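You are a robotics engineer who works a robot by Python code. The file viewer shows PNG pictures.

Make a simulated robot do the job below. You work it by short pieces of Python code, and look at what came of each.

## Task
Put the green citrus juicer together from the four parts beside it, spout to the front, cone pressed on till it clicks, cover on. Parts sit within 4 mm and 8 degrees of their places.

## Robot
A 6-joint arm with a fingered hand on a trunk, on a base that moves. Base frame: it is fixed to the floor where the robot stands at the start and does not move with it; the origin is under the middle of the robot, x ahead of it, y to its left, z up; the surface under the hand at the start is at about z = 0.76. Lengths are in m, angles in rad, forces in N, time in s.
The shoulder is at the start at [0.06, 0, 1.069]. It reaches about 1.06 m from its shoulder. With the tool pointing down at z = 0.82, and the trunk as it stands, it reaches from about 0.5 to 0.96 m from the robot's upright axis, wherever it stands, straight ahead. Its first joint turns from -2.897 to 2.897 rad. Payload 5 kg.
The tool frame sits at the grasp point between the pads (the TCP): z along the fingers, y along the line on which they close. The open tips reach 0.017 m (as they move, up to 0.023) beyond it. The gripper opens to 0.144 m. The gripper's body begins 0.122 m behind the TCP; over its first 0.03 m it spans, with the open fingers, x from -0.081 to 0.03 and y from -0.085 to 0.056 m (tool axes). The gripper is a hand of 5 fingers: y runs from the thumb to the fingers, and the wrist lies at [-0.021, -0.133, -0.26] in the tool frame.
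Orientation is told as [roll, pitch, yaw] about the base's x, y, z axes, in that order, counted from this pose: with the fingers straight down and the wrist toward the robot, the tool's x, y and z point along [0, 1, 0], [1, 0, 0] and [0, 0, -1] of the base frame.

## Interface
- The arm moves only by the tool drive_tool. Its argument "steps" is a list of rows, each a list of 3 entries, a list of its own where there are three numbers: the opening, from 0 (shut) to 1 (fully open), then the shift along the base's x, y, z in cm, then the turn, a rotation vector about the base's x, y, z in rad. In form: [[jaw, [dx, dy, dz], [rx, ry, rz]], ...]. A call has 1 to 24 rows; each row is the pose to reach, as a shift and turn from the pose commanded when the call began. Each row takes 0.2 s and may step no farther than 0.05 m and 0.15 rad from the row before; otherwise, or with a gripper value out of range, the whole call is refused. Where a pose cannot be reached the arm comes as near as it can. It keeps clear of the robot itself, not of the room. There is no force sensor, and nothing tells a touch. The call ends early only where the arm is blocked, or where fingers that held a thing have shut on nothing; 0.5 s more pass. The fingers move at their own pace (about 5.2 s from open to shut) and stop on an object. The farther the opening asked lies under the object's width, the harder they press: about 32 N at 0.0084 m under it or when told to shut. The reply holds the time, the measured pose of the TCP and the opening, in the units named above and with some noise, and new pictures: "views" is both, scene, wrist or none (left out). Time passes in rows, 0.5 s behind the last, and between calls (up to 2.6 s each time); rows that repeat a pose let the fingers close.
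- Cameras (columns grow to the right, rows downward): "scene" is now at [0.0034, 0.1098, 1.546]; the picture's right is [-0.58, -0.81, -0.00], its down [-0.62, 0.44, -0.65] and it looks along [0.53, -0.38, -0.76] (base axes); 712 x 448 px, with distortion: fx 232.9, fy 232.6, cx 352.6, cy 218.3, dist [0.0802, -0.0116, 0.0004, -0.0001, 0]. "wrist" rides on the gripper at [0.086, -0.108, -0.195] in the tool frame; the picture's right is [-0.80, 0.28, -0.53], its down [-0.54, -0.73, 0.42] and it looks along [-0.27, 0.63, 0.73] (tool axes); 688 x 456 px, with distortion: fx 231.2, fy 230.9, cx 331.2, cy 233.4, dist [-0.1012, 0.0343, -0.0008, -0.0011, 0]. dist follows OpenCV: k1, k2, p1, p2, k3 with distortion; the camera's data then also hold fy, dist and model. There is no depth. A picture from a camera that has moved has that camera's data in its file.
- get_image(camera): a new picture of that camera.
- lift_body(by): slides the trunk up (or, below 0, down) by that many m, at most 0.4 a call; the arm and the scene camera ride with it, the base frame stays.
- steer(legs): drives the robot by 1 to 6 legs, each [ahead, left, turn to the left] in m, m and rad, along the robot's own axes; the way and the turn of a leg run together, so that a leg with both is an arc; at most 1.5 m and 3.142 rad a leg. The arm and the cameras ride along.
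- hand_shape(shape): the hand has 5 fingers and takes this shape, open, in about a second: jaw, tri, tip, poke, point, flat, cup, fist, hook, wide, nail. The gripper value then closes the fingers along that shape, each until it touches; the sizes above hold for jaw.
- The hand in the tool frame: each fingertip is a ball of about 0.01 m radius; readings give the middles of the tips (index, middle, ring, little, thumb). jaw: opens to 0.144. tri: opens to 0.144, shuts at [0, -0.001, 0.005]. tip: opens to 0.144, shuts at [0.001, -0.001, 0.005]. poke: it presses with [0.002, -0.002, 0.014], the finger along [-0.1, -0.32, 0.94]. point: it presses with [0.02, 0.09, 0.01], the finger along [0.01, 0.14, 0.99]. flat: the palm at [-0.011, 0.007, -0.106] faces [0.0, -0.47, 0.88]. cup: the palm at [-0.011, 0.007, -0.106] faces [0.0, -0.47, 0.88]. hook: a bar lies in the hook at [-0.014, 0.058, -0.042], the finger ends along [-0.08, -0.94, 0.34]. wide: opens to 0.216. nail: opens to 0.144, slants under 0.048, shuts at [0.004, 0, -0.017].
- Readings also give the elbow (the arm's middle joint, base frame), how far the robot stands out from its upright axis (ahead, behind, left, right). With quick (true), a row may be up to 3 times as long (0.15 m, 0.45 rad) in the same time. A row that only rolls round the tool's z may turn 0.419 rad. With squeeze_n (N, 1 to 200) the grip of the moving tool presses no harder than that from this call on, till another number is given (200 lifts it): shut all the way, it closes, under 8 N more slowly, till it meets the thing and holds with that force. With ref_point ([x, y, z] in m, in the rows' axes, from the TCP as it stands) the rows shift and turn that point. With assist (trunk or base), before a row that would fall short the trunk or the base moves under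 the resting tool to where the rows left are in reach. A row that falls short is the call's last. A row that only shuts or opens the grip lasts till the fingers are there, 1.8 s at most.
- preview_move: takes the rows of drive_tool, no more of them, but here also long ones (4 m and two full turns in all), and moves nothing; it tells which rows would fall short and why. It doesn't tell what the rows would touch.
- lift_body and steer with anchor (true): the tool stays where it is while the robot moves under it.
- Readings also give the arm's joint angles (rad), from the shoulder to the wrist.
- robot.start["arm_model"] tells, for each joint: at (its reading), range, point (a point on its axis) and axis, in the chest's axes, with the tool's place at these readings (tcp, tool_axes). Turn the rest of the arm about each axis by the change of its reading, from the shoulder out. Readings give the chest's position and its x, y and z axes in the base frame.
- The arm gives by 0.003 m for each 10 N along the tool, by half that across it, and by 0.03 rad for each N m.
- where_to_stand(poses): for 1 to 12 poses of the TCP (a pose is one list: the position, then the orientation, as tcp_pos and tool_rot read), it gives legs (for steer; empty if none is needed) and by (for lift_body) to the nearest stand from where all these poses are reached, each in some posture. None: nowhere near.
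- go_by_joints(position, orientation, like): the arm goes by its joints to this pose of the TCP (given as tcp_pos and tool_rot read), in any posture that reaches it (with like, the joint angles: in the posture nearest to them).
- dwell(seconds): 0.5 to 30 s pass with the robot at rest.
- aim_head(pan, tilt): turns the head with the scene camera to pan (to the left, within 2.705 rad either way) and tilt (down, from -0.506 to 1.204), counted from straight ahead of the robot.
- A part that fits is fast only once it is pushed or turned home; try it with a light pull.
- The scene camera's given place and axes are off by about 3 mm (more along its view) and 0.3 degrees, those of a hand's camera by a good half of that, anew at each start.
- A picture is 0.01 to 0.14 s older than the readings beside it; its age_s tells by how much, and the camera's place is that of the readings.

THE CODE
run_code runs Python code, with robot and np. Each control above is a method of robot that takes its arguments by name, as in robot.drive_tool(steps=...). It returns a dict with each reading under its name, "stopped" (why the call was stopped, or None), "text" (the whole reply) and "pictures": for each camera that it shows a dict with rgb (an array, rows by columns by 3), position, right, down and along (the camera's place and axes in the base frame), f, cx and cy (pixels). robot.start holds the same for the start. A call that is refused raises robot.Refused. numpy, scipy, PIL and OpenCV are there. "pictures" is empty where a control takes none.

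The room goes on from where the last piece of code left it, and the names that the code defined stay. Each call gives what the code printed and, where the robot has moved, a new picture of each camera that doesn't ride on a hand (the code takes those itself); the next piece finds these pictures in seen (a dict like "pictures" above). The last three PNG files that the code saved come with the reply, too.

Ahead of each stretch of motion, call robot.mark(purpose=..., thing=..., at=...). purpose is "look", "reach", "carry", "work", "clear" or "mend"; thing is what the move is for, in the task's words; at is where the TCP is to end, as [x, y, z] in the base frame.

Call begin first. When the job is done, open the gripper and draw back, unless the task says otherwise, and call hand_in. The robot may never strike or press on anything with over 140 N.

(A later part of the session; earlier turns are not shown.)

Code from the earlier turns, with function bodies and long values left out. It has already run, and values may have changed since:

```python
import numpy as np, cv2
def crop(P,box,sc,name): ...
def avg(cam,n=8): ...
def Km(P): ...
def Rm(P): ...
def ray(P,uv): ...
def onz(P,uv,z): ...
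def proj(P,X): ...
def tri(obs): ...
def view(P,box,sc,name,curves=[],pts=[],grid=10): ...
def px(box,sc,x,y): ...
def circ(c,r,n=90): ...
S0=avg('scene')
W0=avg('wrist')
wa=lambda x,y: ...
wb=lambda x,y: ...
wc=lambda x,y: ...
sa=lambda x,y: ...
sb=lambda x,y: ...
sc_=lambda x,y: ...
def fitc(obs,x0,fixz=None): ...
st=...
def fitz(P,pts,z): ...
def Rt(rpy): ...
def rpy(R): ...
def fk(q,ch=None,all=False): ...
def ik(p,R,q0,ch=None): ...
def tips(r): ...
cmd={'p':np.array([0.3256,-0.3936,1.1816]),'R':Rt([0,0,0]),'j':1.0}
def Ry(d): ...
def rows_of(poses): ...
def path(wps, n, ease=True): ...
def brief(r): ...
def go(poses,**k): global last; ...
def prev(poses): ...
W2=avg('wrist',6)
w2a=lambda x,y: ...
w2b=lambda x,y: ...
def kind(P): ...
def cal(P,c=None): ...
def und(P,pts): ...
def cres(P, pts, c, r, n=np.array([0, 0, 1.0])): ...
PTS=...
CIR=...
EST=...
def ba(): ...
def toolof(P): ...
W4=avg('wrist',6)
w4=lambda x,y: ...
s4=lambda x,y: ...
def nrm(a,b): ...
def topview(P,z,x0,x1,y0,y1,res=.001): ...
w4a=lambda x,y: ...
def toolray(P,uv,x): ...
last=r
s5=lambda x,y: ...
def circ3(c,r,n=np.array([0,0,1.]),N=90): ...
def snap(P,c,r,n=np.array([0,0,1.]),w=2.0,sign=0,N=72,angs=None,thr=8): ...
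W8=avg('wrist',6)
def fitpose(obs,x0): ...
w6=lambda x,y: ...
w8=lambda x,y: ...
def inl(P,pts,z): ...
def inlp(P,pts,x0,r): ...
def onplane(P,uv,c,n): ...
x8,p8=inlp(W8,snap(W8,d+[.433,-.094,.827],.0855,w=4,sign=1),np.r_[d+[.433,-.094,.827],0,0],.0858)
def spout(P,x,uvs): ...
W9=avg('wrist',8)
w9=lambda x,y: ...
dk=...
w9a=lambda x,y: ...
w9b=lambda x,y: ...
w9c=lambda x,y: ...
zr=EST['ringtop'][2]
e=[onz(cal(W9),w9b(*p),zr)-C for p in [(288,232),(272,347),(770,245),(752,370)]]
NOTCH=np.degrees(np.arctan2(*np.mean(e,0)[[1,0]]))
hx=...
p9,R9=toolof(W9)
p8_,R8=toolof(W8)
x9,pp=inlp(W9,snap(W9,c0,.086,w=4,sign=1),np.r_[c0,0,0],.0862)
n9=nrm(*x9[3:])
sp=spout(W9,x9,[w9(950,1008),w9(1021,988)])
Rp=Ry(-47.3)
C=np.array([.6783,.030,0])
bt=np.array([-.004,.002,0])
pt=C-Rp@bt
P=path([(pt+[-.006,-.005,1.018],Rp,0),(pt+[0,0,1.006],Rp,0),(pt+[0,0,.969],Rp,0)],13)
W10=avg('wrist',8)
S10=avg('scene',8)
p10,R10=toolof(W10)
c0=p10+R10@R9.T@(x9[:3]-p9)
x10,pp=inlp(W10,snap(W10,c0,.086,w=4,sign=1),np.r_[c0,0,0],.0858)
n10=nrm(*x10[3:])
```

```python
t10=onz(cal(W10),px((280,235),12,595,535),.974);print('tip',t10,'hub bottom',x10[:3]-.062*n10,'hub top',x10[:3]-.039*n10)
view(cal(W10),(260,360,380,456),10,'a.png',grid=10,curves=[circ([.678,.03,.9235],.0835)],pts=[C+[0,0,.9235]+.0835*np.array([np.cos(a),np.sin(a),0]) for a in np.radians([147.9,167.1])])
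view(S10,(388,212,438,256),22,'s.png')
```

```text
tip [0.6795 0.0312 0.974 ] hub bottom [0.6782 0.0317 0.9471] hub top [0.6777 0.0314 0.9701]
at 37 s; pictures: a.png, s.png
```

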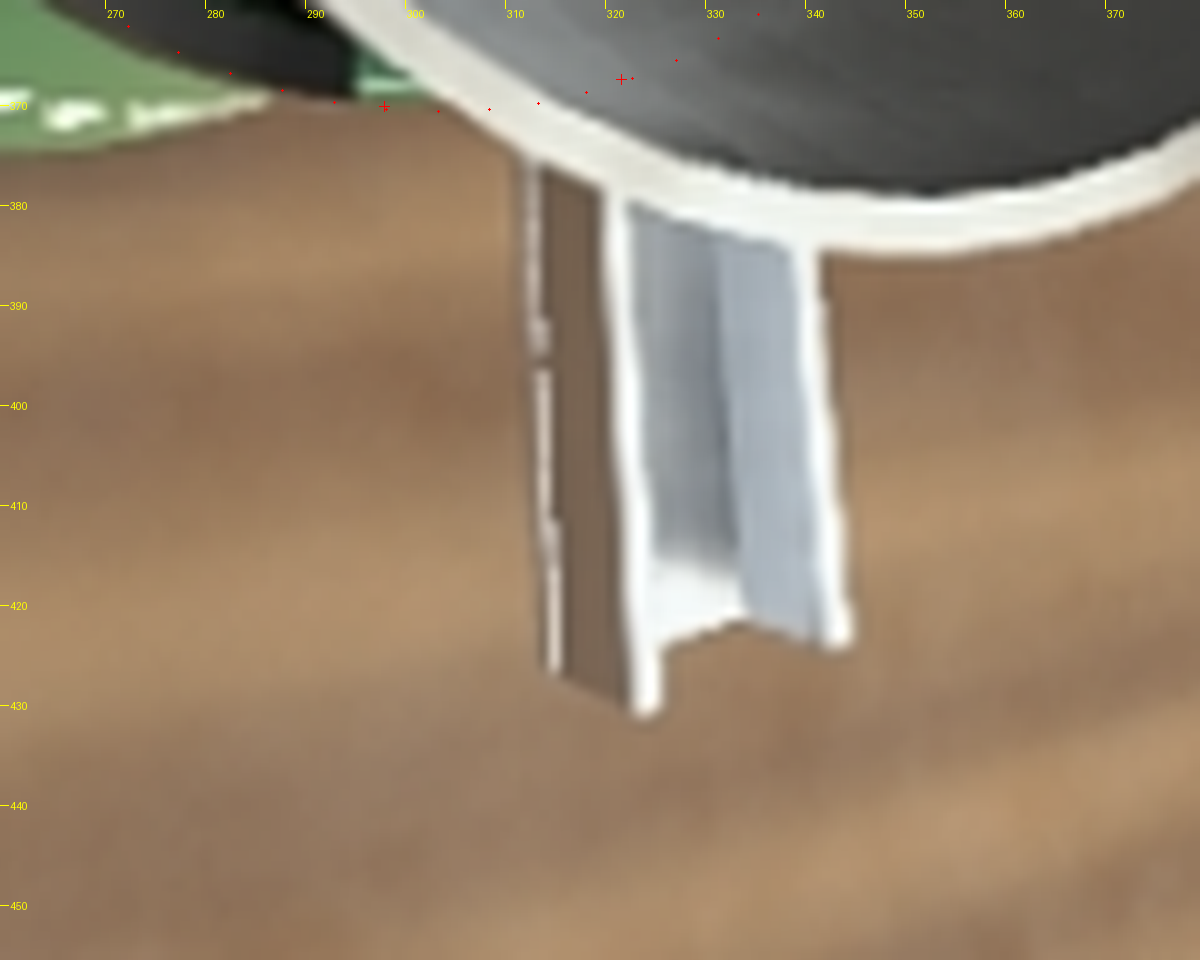

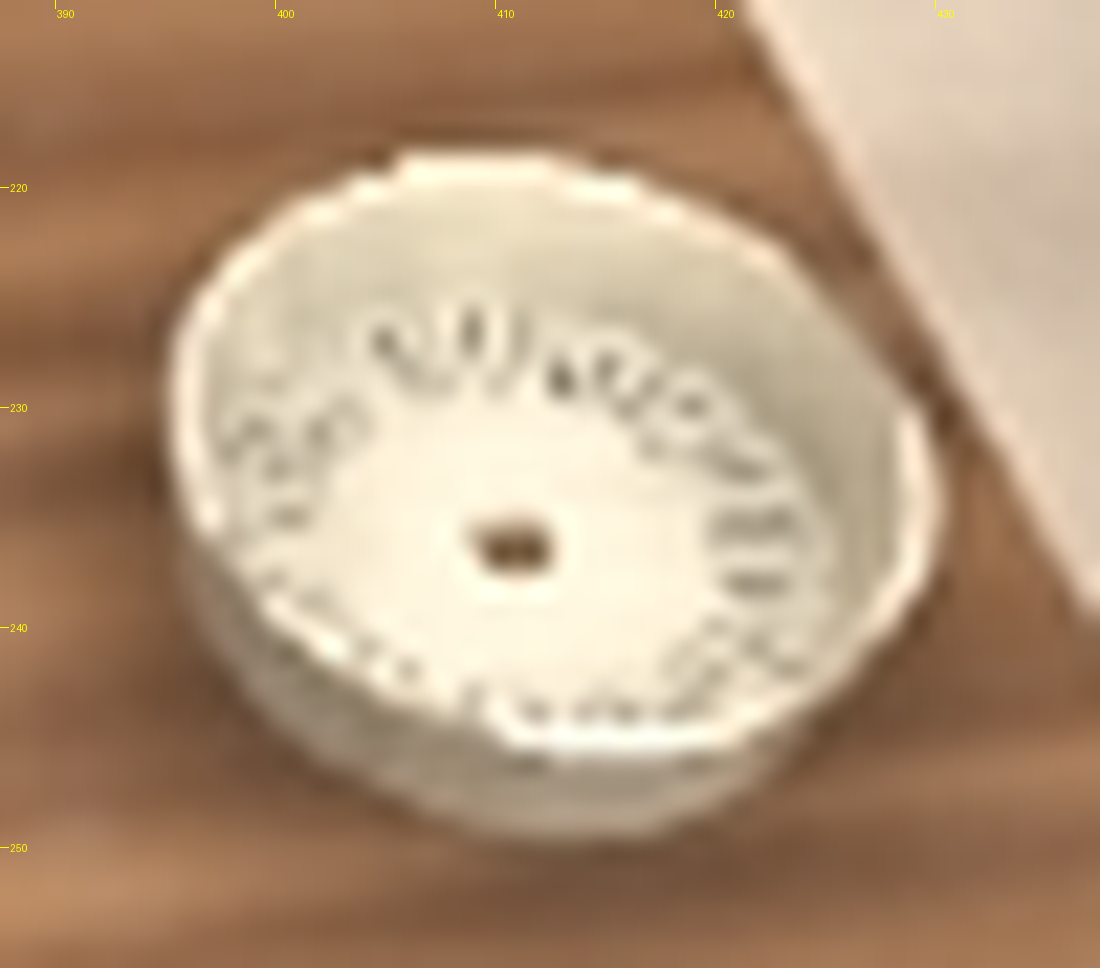

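```python
sp=spout(W10,x10,[px((260,360),10,646,708),px((260,360),10,839,640)]);print(sp)
assert abs(sp[0]-157.5)<3
Rp=Ry(-47.3+(157.3-sp[0]))
pt=cmd['p']+[.0007,-.0007,0];pt[2]=.9345
r=go(path([(pt,Rp,0)],7))
W11=avg('wrist',8);S11=avg('scene',8)
p11,R11=toolof(W11);print(p11,np.degrees(rpy(R11)),'target',pt)
c0=p11+R11@R10.T@(x10[:3]-p10)
x11,pp=inlp(W11,snap(W11,c0,.086,w=5,sign=1),np.r_[c0,0,0],.0858);n11=nrm(*x11[3:]);print(x11,len(pp),'expected',c0)
view(cal(W11),(200,160,440,450),4.5,'w.png',grid=50,curves=[circ3(x11[:3]-.039*n11,.0156,n11,30)],pts=[EST['tip']])
view(cal(S11),(215,150,315,260),10,'s.png',pts=[EST['tip']])
```

```text
(np.float64(158.89339579960404), np.float64(0.12663617614813694), np.float64(0.020199049365434308), array([0.1272, 0.1269]))
t 38.6 stopped None tcp [0.6797, 0.0346, 0.9364] rot [ -0.17   0.17 -48.99] w 0.0287 cmd [0.6806 0.0335 0.9345] [  0.     0.   -48.89]
 tips [[0.0133, 0.0222, 0.0055], [-0.0131, 0.0272, 0.0049], [-0.0363, -0.0054, -0.0926], [-0.052, -0.0083, -0.1005], [0.0008, -0.0243, 0.0046]] 
 q [-0.229, 0.363, 0.0, 1.772, -1.051, 0.986, 1.314] chest [0.0014, 0.0013, 1.0691] base [0.0034, 0.0009, 0.001]
[0.6809 0.0341 0.9375] [ -0.1523   0.1244 -48.9542] target [0.6806 0.0335 0.9345]
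[ 0.6789  0.0309  0.9765 -0.      0.0023] 53 expected [0.6778 0.03   0.9763]
at 39 s; pictures: scene, w.png, s.png
```

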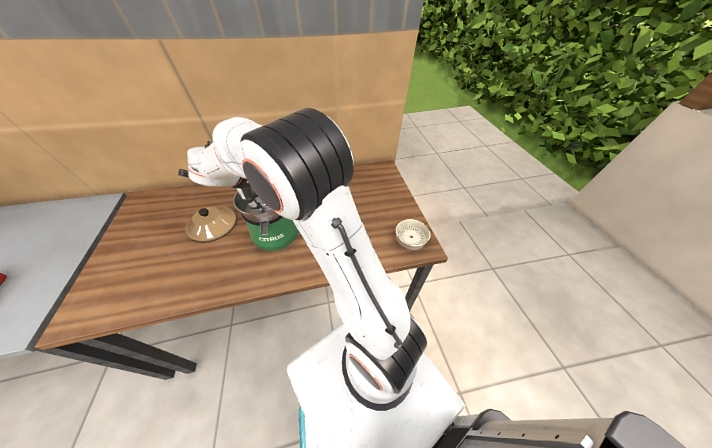

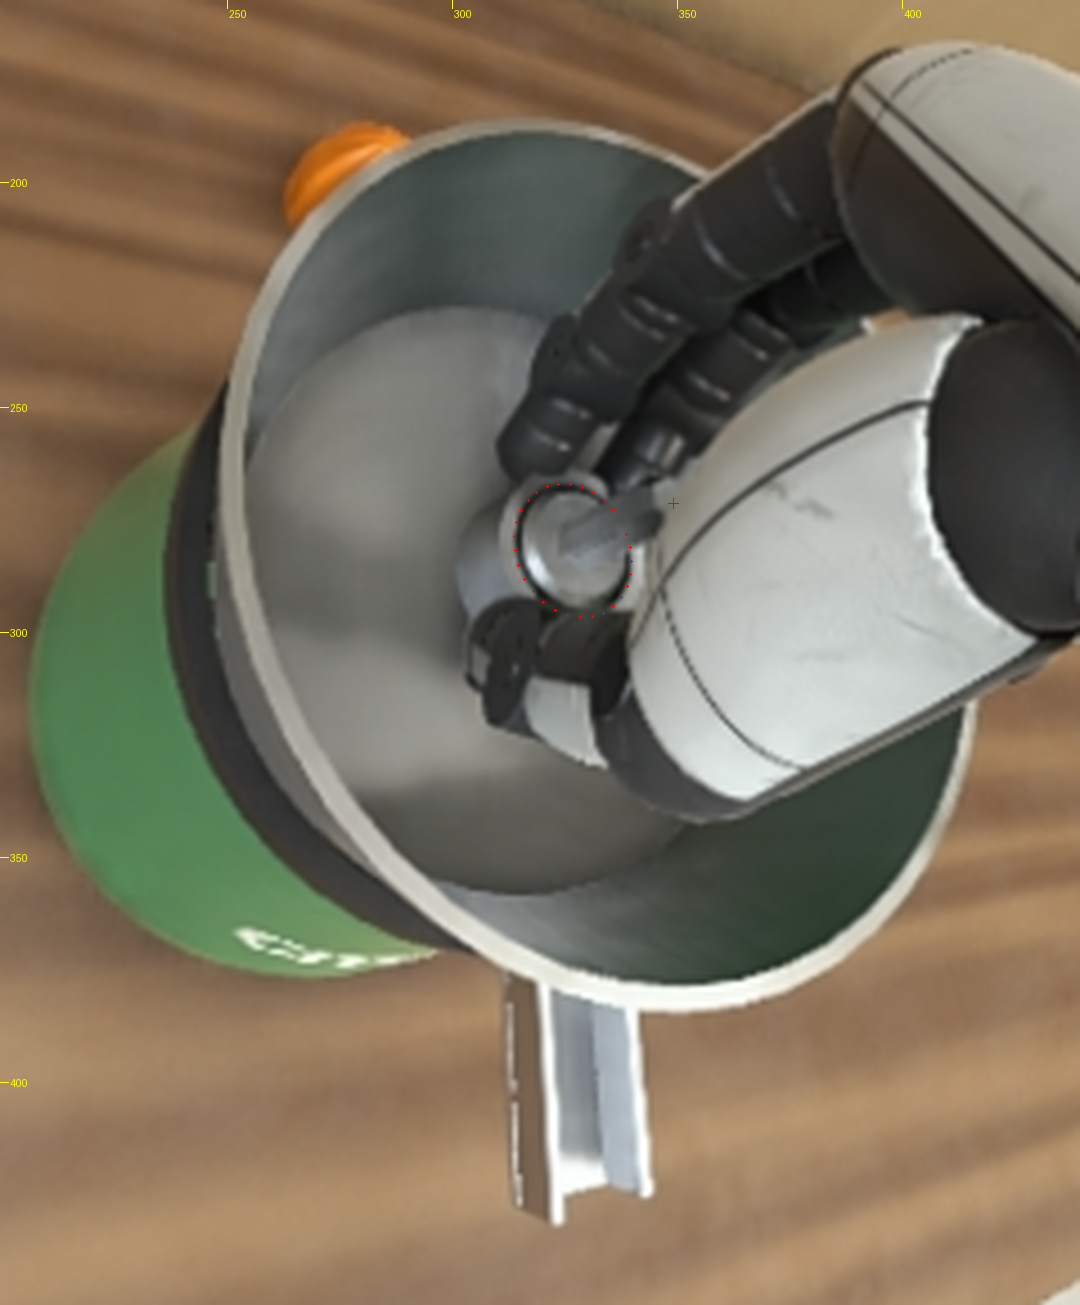

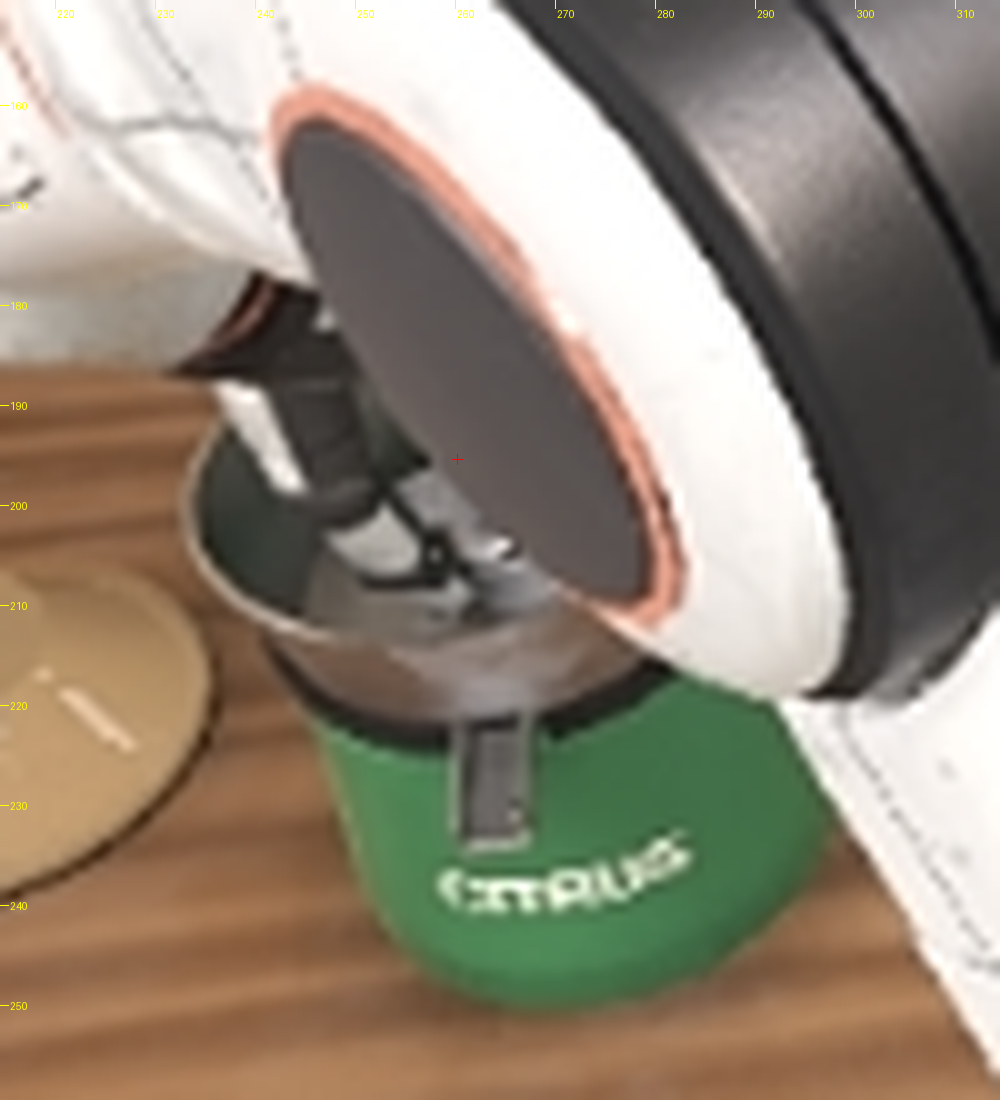

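```python
s10=lambda x,y:px((388,212),22,x,y)
PTS['tip'].append((W10,px((280,235),12,595,535)))
PTS['shole']=[(W0,wc(410,437)),(S10,s10(514,548)),(W9,w9(1267,710))]
CIR['srim']=[(W0,st),(S10,[s10(*p) for p in [(166,400),(205,283),(310,198),(470,148),(630,175),(775,248),(900,385),(945,500),(890,635),(760,735),(620,760),(480,735),(320,660),(205,545)]]),(W9,[w9(*p) for p in [(1290,608),(1330,635),(1357,695),(1362,745),(1345,795),(1315,810)]])];EST['srim']=np.array([.333,-.415,.8,.068])
ba()
view(cal(W9),(385,305,445,385),14,'a.png',curves=[circ(EST['srim'][:3],EST['srim'][3]),circ(np.r_[EST['srim'][:2],.763],.06)])
view(cal(S10),(388,212,438,256),22,'s.png',curves=[circ(EST['srim'][:3],EST['srim'][3]),circ(np.r_[EST['srim'][:2],.763],.06)])
print('hole',fitz(cal(W0),[wc(*p) for p in [(376,437),(411,400),(443,437),(409,474)]],EST['shole'][2]))
```

```text
tip [0.679  0.0304 0.9731] [[0.18, 0.33], [-0.11, 0.3], [0.47, 0.04], [0.31, 0.16], [-0.41, 0.34], [0.08, 0.05]]
shoulder [0.6791 0.0303 0.9389] [[0.1, -0.46], [-0.16, -0.16], [-0.26, -0.04], [-0.07, 0.15], [0.15, 0.03]]
hole [ 0.4832 -0.1465  0.7877] [[0.1, -0.03], [0.2, 0.12], [0.01, -0.08]]
knob [0.8731 0.2271 0.8433] [[-0.08, 0.11], [-0.06, -0.16]]
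nL [0.611  0.0732 0.9164] [[0.15, -0.31], [0.18, -0.04], [-0.15, 0.11], [-0.07, -0.07]]
hole4 [ 0.4485 -0.0854  0.7858] [[0.05, -0.02], [0.11, 0.14]]
hole5 [ 0.4366 -0.0927  0.7891] [[-0.03, 0.01], [-0.07, -0.06]]
shole [ 0.3323 -0.4167  0.7671] [[-0.1, 0.07], [-0.06, 0.02], [0.05, -0.14]]
rim [ 0.4837 -0.1463  0.8253  0.0904] [0.26, 0.12, 0.46]
floor [ 0.4838 -0.147   0.7658  0.0713] [0.38, 0.21, 0.28]
deck [0.679  0.0296 0.9111 0.0763] [0.2, 0.16, 0.34, 0.15, 0.21]
rim4 [ 0.4479 -0.0851  0.8245  0.0899] [0.6, 0.32]
rim5 [ 0.4372 -0.0927  0.8259  0.0899] [0.58, 0.33]
floor5 [ 0.4367 -0.0929  0.7681  0.0705] [0.43, 0.24, 0.39]
rimin5 [ 0.4376 -0.0927  0.8261  0.0855] [0.13, 0.12]
holec5 [ 0.4377 -0.0925  0.7872  0.0154] [0.06, 0.08]
ringtop [0.6768 0.0293 0.9224 0.0838] [0.82, 0.63, 0.24, 0.3]
srim [ 0.3329 -0.4179  0.7987  0.0685] [0.23, 0.23, 0.16]
{'w': array([ 0.0012,  0.0017, -0.    ,  0.    , -0.0046, -0.0003]), 's': array([ 0.0002,  0.0007, -0.0041,  0.0011,  0.002 ,  0.0048])}
hole (array([ 0.3323, -0.4175,  0.7671,  0.0084]), np.float64(0.00028937045150043773))
at 39 s; pictures: a.png, s.png
```

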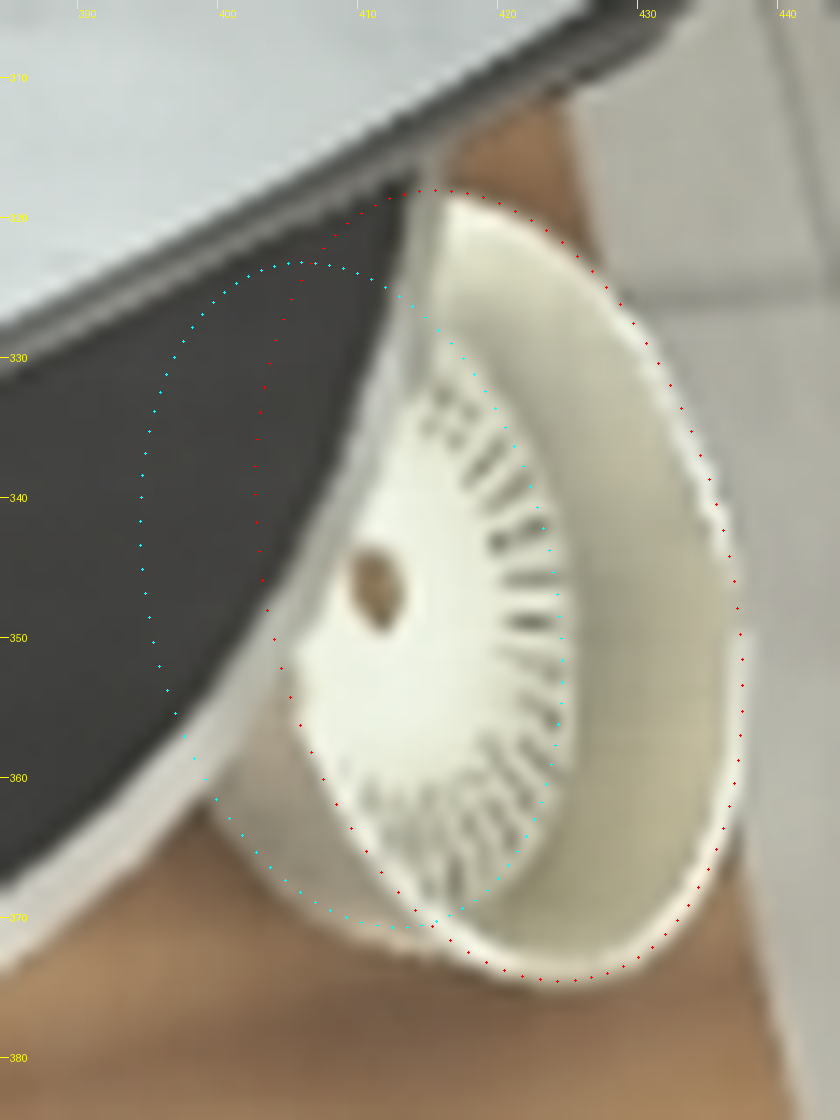

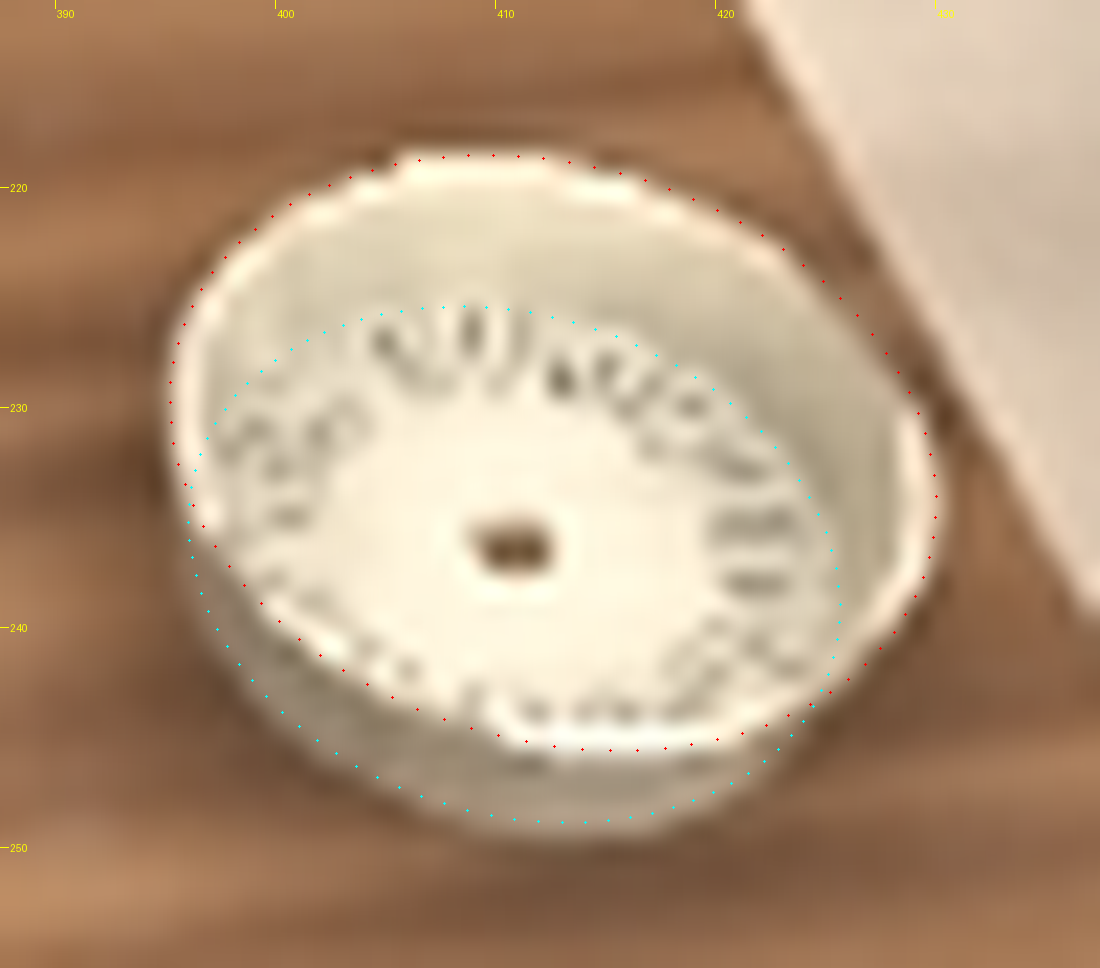

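```python
robot.mark(purpose='clear',thing='bowl with spout',at=[.68,.033,1.01])
r=go([(cmd['p'],cmd['R'],.36)])
Rs_=Ry(-12); sp_=np.array([.333,-.4178,0])-.002*Rs_[:,1]
robot.mark(purpose='reach',thing='strainer',at=list(sp_+[0,0,.797]))
c=cmd['p'].copy()
P=path([(np.r_[c[:2],.995],cmd['R'],1),(np.array([.65,-.01,1.022]),Ry(-45),1),(np.array([.52,-.19,1.0]),Ry(-28),1),(sp_+[.012,.015,.89],Ry(-13),1),(sp_+[0,0,.84],Rs_,1)],22)
P=[(p,R,1.0) for p,R,j in P]
q=last['joint angles']
for p_,R_,j in P[::2]:
    q,e=ik(p_,R_,q);print(p_,q.round(2))
prev(P)
```

```text
t 40.3 stopped None tcp [0.6799, 0.0357, 0.9359] rot [ -0.17   0.17 -49.1 ] w 0.052 cmd [0.6806 0.0335 0.9345] [  0.     0.   -48.89]
 tips [[0.0116, 0.0356, 0.0059], [-0.0125, 0.0363, 0.005], [-0.0348, -0.0116, -0.0801], [-0.0519, -0.0108, -0.089], [-0.0002, -0.037, 0.0034]] 
 q [-0.229, 0.365, 0.0, 1.772, -1.052, 0.984, 1.316] chest [0.0012, 0.0012, 1.0691] base [0.0034, 0.0009, 0.001]
[0.6806 0.0335 0.9446] [-0.23  0.36  0.    1.76 -1.05  0.99  1.3 ]
[0.6806 0.0335 0.9875] [-0.23  0.31  0.    1.72 -1.02  1.08  1.19]
[ 0.6494 -0.0108  1.022 ] [-0.14  0.16  0.    1.83 -0.95  1.    1.04]
[ 0.607  -0.0709  1.0186] [ 0.01  0.01  0.    2.01 -0.84  0.81  0.87]
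[ 0.5625 -0.1332  1.0103] [ 0.21 -0.1   0.    2.14 -0.6   0.61  0.54]
[ 0.5177 -0.193   0.9994] [ 0.43 -0.15  0.    2.23 -0.21  0.49 -0.  ]
[ 0.4685 -0.2539  0.9834] [ 0.67 -0.15  0.    2.27  0.27  0.49 -0.71]
[ 0.4167 -0.3154  0.9591] [ 0.92 -0.08  0.    2.26  0.59  0.6  -1.32]
[ 0.3712 -0.3687  0.9264] [ 1.11  0.05  0.    2.22  0.72  0.71 -1.71]
[ 0.342  -0.4037  0.8876] [ 1.21  0.18  0.    2.17  0.79  0.75 -1.95]
[ 0.3324 -0.4156  0.8484] [ 1.25  0.28  0.    2.16  0.88  0.73 -2.1 ]
every row is in reach
fingertips at the last pose, as now bent (base frame): [[0.368, -0.412, 0.836], [0.363, -0.436, 0.837], [0.312, -0.448, 0.922], [0.309, -0.465, 0.931], [0.294, -0.409, 0.838]]
at 40 s; pictures: scene
```

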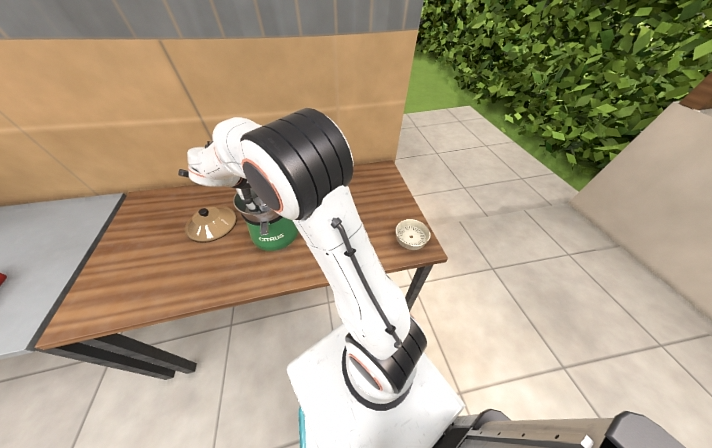

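```python
P=[(p,R,.55 if i<3 else 1.0) for i,(p,R,j) in enumerate(P)]
r=go(P)
W12=avg('wrist',8);S12=avg('scene',8)
p12,R12=toolof(W12);print(p12,np.degrees(rpy(R12)))
view(cal(W12),(220,190,420,410),6,'w.png',grid=50,curves=[circ(EST['srim'][:3],EST['srim'][3])],pts=list(tips(r)))
view(cal(S12),(220,165,310,260),11,'s.png',pts=[EST['tip']],curves=[circ([.679,.03,.975],.0895)])
```

```text
t 45.2 stopped None tcp [0.3306, -0.4186, 0.8421] rot [  0.    -0.06 -12.32] w 0.1378 cmd [ 0.331  -0.4174  0.84  ] [  0.   0. -12.]
 tips [[0.0125, 0.0816, 0.0052], [-0.0116, 0.0818, 0.0062], [-0.0338, -0.0097, -0.0796], [-0.0509, -0.0126, -0.0885], [-0.0006, -0.0827, 0.0032]] 
 q [1.253, 0.295, 0.0, 2.159, 0.904, 0.726, -2.124] chest [0.0004, -0.0009, 1.0679] base [0.0034, 0.0009, 0.001]
[ 0.3303 -0.4184  0.8419] [ -0.0312  -0.0892 -12.0184]
at 47 s; pictures: scene, w.png, s.png
```

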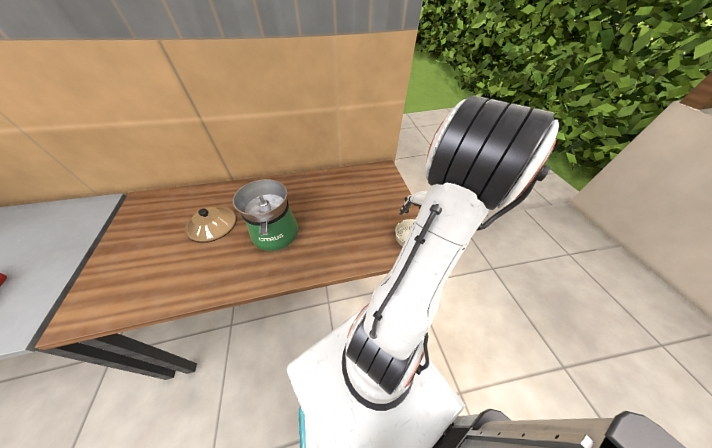

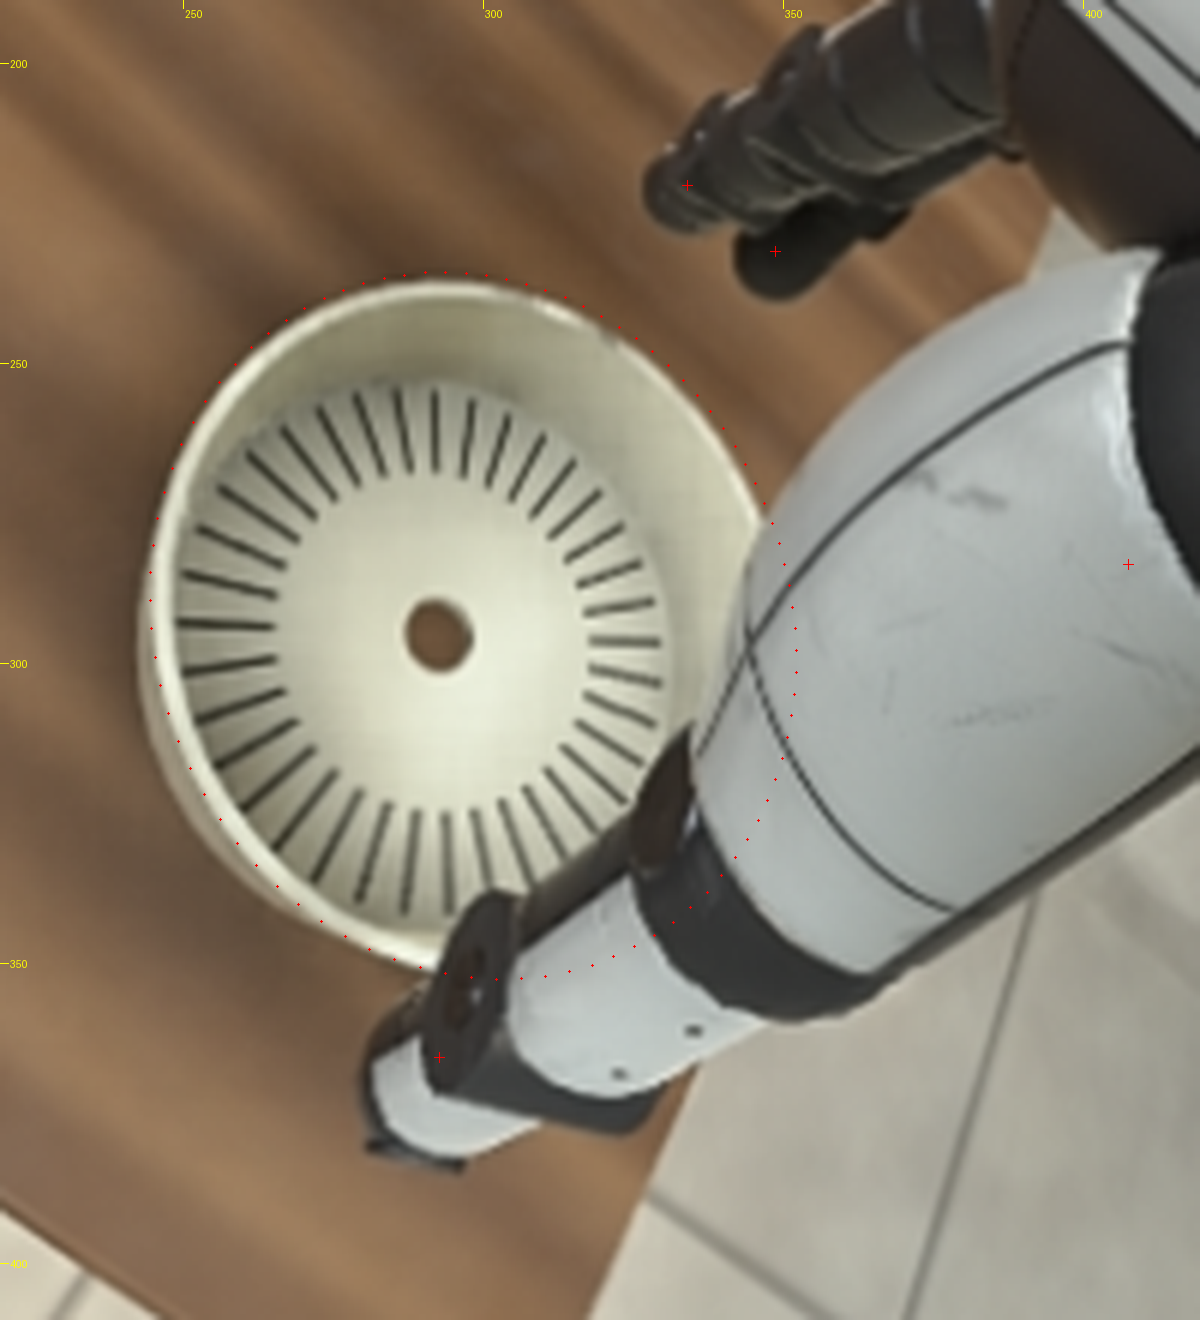

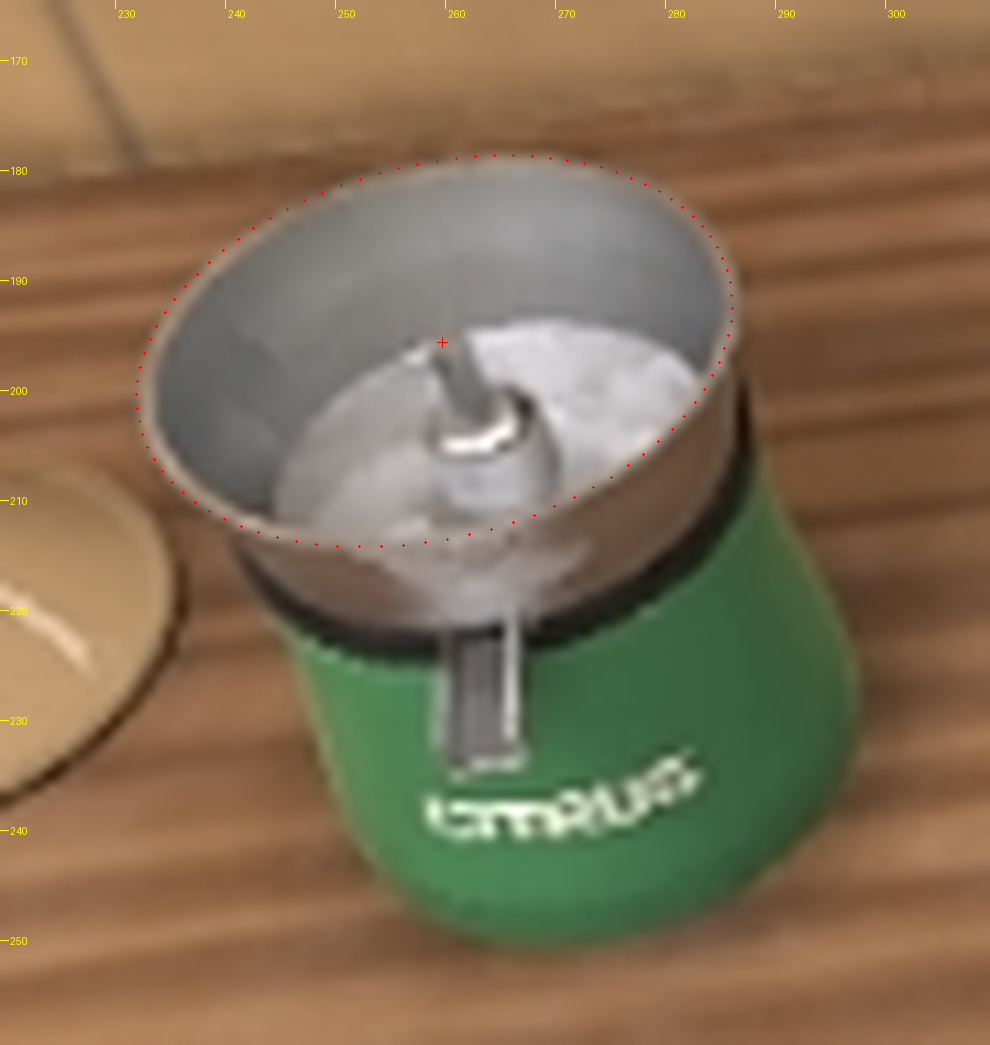

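```python
w12=lambda x,y:px((220,190),6,x,y)
s12=[w12(*p) for p in [(152,600),(175,475),(250,355),(340,296),(440,277),(560,300),(660,367),(730,455),(762,515),(172,725),(225,835),(310,915),(420,970)]]
CIR['srim'].append((W12,s12));PTS['shole'].append((W12,w12(440,635)))
ba()
print(fitz(cal(W12),s12,EST['srim'][2]))
print('hole',fitz(cal(W12),snap(W12,EST['shole'],.008,sign=1,N=16),EST['shole'][2]))
print('index',[toolray(W12,w12(*p),.0125) for p in [(688,187),(742,158),(835,105)]])
print('middle',[toolray(W12,w12(*p),-.0125) for p in [(778,256),(840,200)]])
view(W12,(315,170,405,250),13,'a.png')
```

```text
tip [0.6792 0.0306 0.9729] [[0.18, 0.32], [-0.11, 0.3], [0.47, 0.04], [0.31, 0.15], [-0.39, 0.35], [0.06, 0.05]]
shoulder [0.6793 0.0305 0.9386] [[0.1, -0.47], [-0.17, -0.16], [-0.26, -0.04], [-0.07, 0.15], [0.16, 0.03]]
hole [ 0.4832 -0.1464  0.7872] [[0.11, -0.02], [0.21, 0.12], [0.01, -0.09]]
knob [0.8735 0.2274 0.8429] [[-0.08, 0.1], [-0.06, -0.15]]
nL [0.611  0.0734 0.9162] [[0.15, -0.32], [0.18, -0.04], [-0.15, 0.12], [-0.07, -0.07]]
hole4 [ 0.4484 -0.0853  0.7854] [[0.05, -0.02], [0.11, 0.14]]
hole5 [ 0.4366 -0.0927  0.7887] [[-0.03, 0.01], [-0.07, -0.06]]
shole [ 0.3322 -0.4172  0.7659] [[0.02, 0.14], [-0.02, -0.03], [0.1, -0.18], [-0.11, -0.02]]
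rim [ 0.4837 -0.1462  0.825   0.0904] [0.26, 0.12, 0.46]
floor [ 0.4838 -0.1469  0.7653  0.0714] [0.39, 0.21, 0.28]
deck [0.6792 0.0298 0.9108 0.0764] [0.2, 0.17, 0.35, 0.15, 0.21]
rim4 [ 0.4478 -0.085   0.8243  0.0899] [0.61, 0.32]
rim5 [ 0.4371 -0.0926  0.8257  0.0899] [0.58, 0.33]
floor5 [ 0.4365 -0.0928  0.7679  0.0706] [0.44, 0.25, 0.39]
rimin5 [ 0.4375 -0.0926  0.826   0.0855] [0.13, 0.13]
holec5 [ 0.4376 -0.0925  0.7871  0.0154] [0.06, 0.08]
ringtop [0.6771 0.0295 0.9221 0.0838] [0.82, 0.62, 0.24, 0.29]
srim [ 0.3328 -0.4182  0.7971  0.0684] [0.23, 0.24, 0.25, 0.35]
{'w': array([ 0.0012,  0.0017, -0.    , -0.0001, -0.0041, -0.0005]), 's': array([ 0.0003,  0.0008, -0.0044,  0.0015,  0.0021,  0.0045])}
(array([ 0.3326, -0.4178,  0.7971,  0.0681]), np.float64(0.00039869109693388036))
hole (array([ 0.3318, -0.4173,  0.7659,  0.0076]), np.float64(0.00018268516504788704))
index [array([0.0125, 0.0804, 0.0037]), array([ 0.0125,  0.0734, -0.0185]), array([ 0.0125,  0.0647, -0.0498])]
middle [array([-0.0125,  0.0807,  0.0055]), array([-0.0125,  0.0848, -0.014 ])]
at 47 s; pictures: a.png
```

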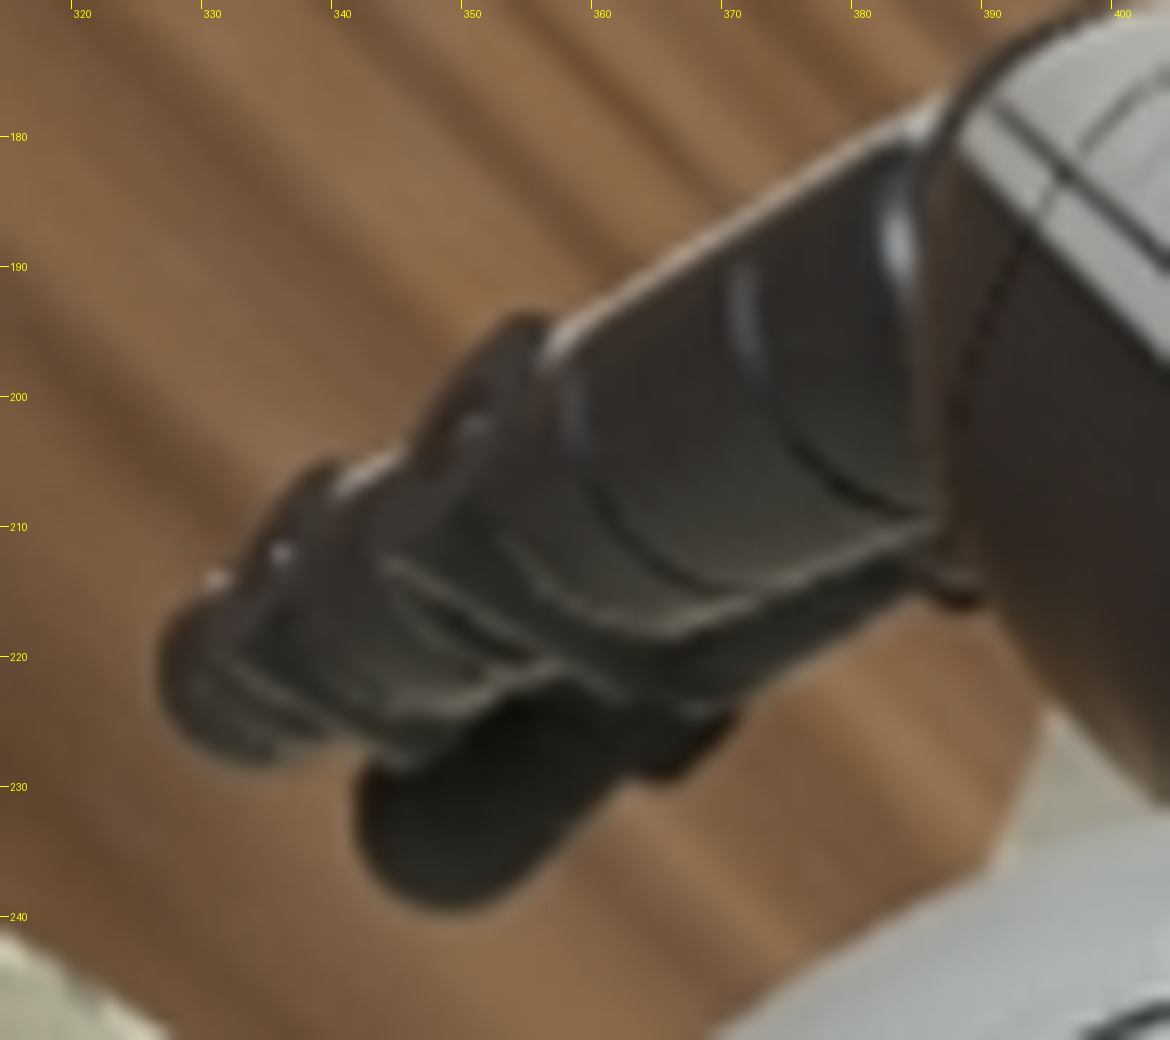

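```python
off=cmd['p']-p12
tg=np.array([.3328,-.418,.7945])+off
r=go(path([(tg+[0,0,.025],Rs_,1),(tg,Rs_,1)],6))
W13=avg('wrist',8)
p13,R13=toolof(W13);print(p13,np.degrees(rpy(R13)))
view(cal(W13),(220,190,420,410),6,'w.png',grid=50,curves=[circ([.3326,-.4178,.7971],.0681)],pts=list(tips(r)))
```

```text
t 51.6 stopped None tcp [0.3338, -0.417, 0.7946] rot [ -0.06  -0.11 -11.8 ] w 0.1378 cmd [ 0.3335 -0.417   0.7926] [  0.   0. -12.]
 tips [[0.0125, 0.0816, 0.0052], [-0.0116, 0.0818, 0.0062], [-0.0338, -0.0097, -0.0796], [-0.0509, -0.0126, -0.0885], [-0.0006, -0.0827, 0.0032]] 
 q [1.244, 0.405, 0.0, 2.161, 1.068, 0.674, -2.29] chest [0.0004, -0.0009, 1.0679] base [0.0034, 0.0009, 0.001]
[ 0.3339 -0.4153  0.7945] [  0.0406  -0.1332 -11.7364]
at 53 s; pictures: scene, w.png
```

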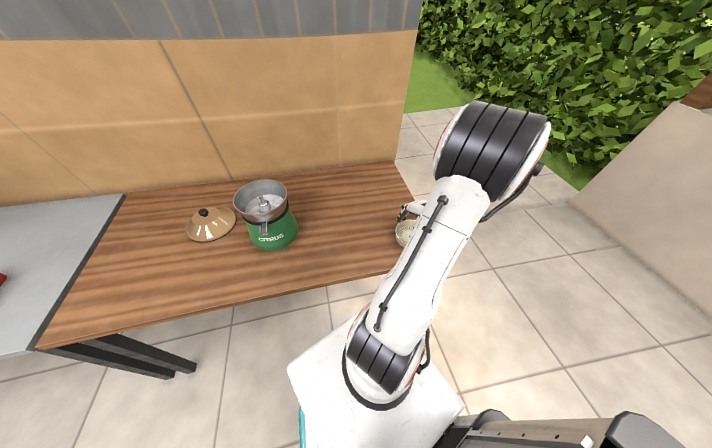

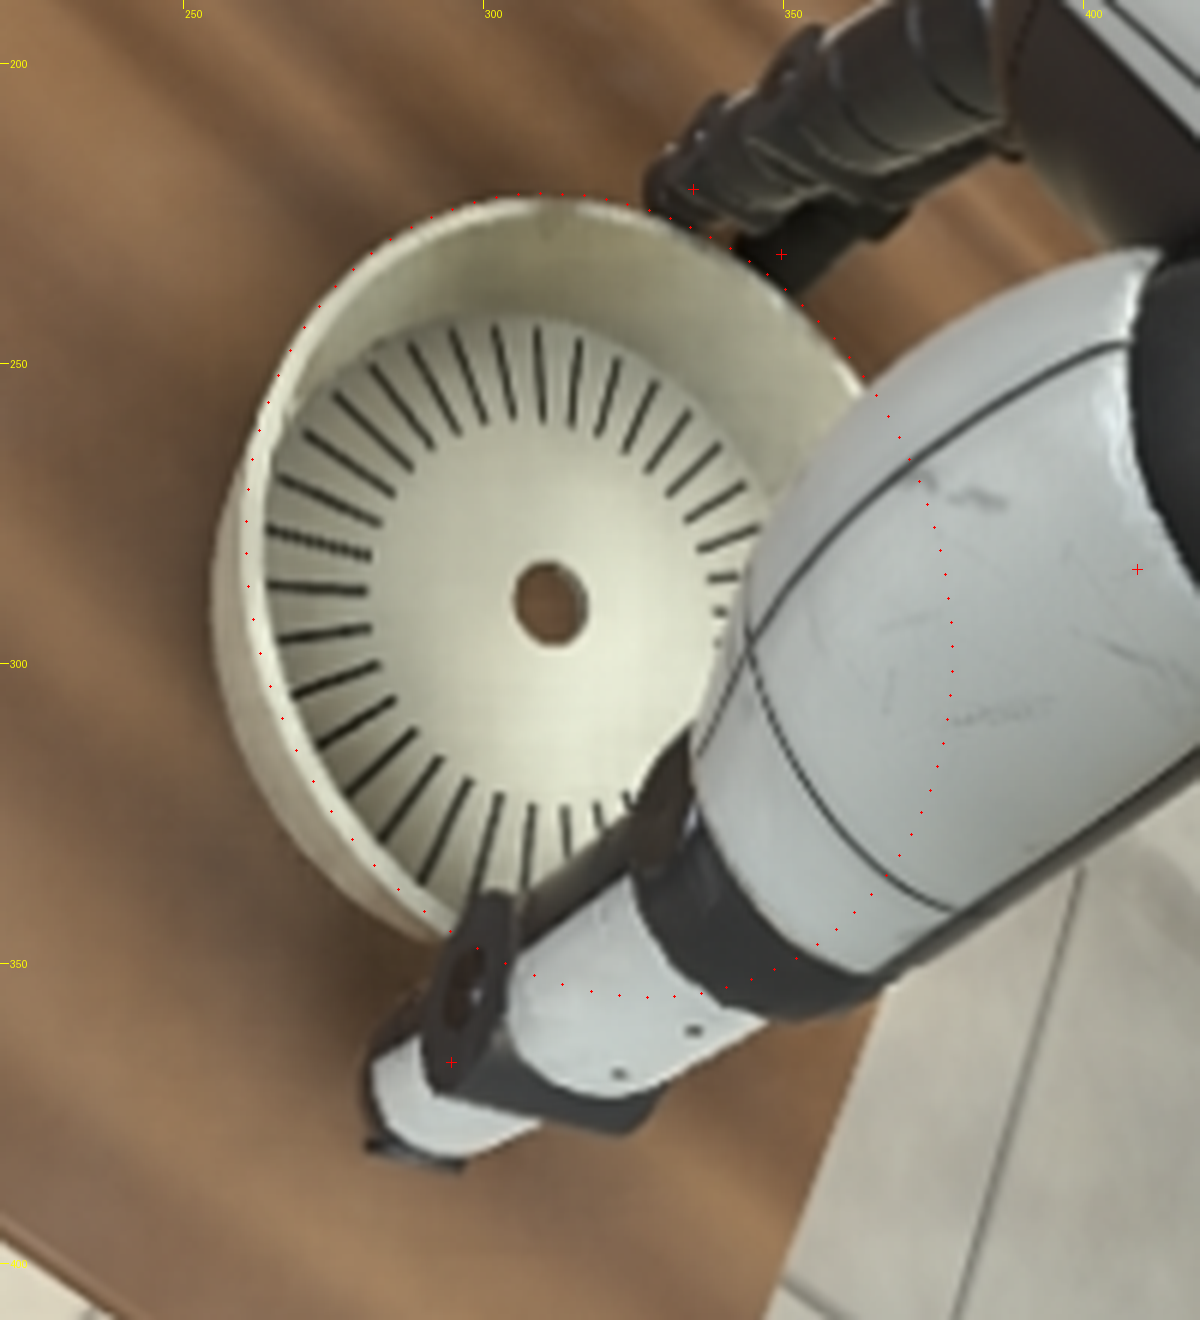

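```python
r=go([(cmd['p'],Rs_,.85)],squeeze_n=5)
W14=avg('wrist',8)
p14,R14=toolof(W14);print(p14,np.degrees(rpy(R14)))
view(cal(W14),(220,190,420,410),6,'w.png',grid=50,curves=[circ([.3326,-.4178,.7971],.0681)],pts=list(tips(r)))
```

```text
t 55.6 stopped None tcp [0.3343, -0.417, 0.7947] rot [ -0.06  -0.23 -11.8 ] w 0.1333 cmd [ 0.3335 -0.417   0.7926] [  0.   0. -12.]
 tips [[0.0114, 0.079, 0.0052], [-0.0119, 0.0774, 0.006], [-0.0349, -0.0102, -0.0856], [-0.0506, -0.0116, -0.0926], [0.0006, -0.0737, 0.0056]] 
 q [1.244, 0.405, 0.0, 2.161, 1.07, 0.675, -2.293] chest [0.0005, -0.0009, 1.0679] base [0.0034, 0.0009, 0.001]
[ 0.3341 -0.4154  0.7948] [  0.0451  -0.2441 -11.7275]
at 56 s; pictures: scene, w.png
```

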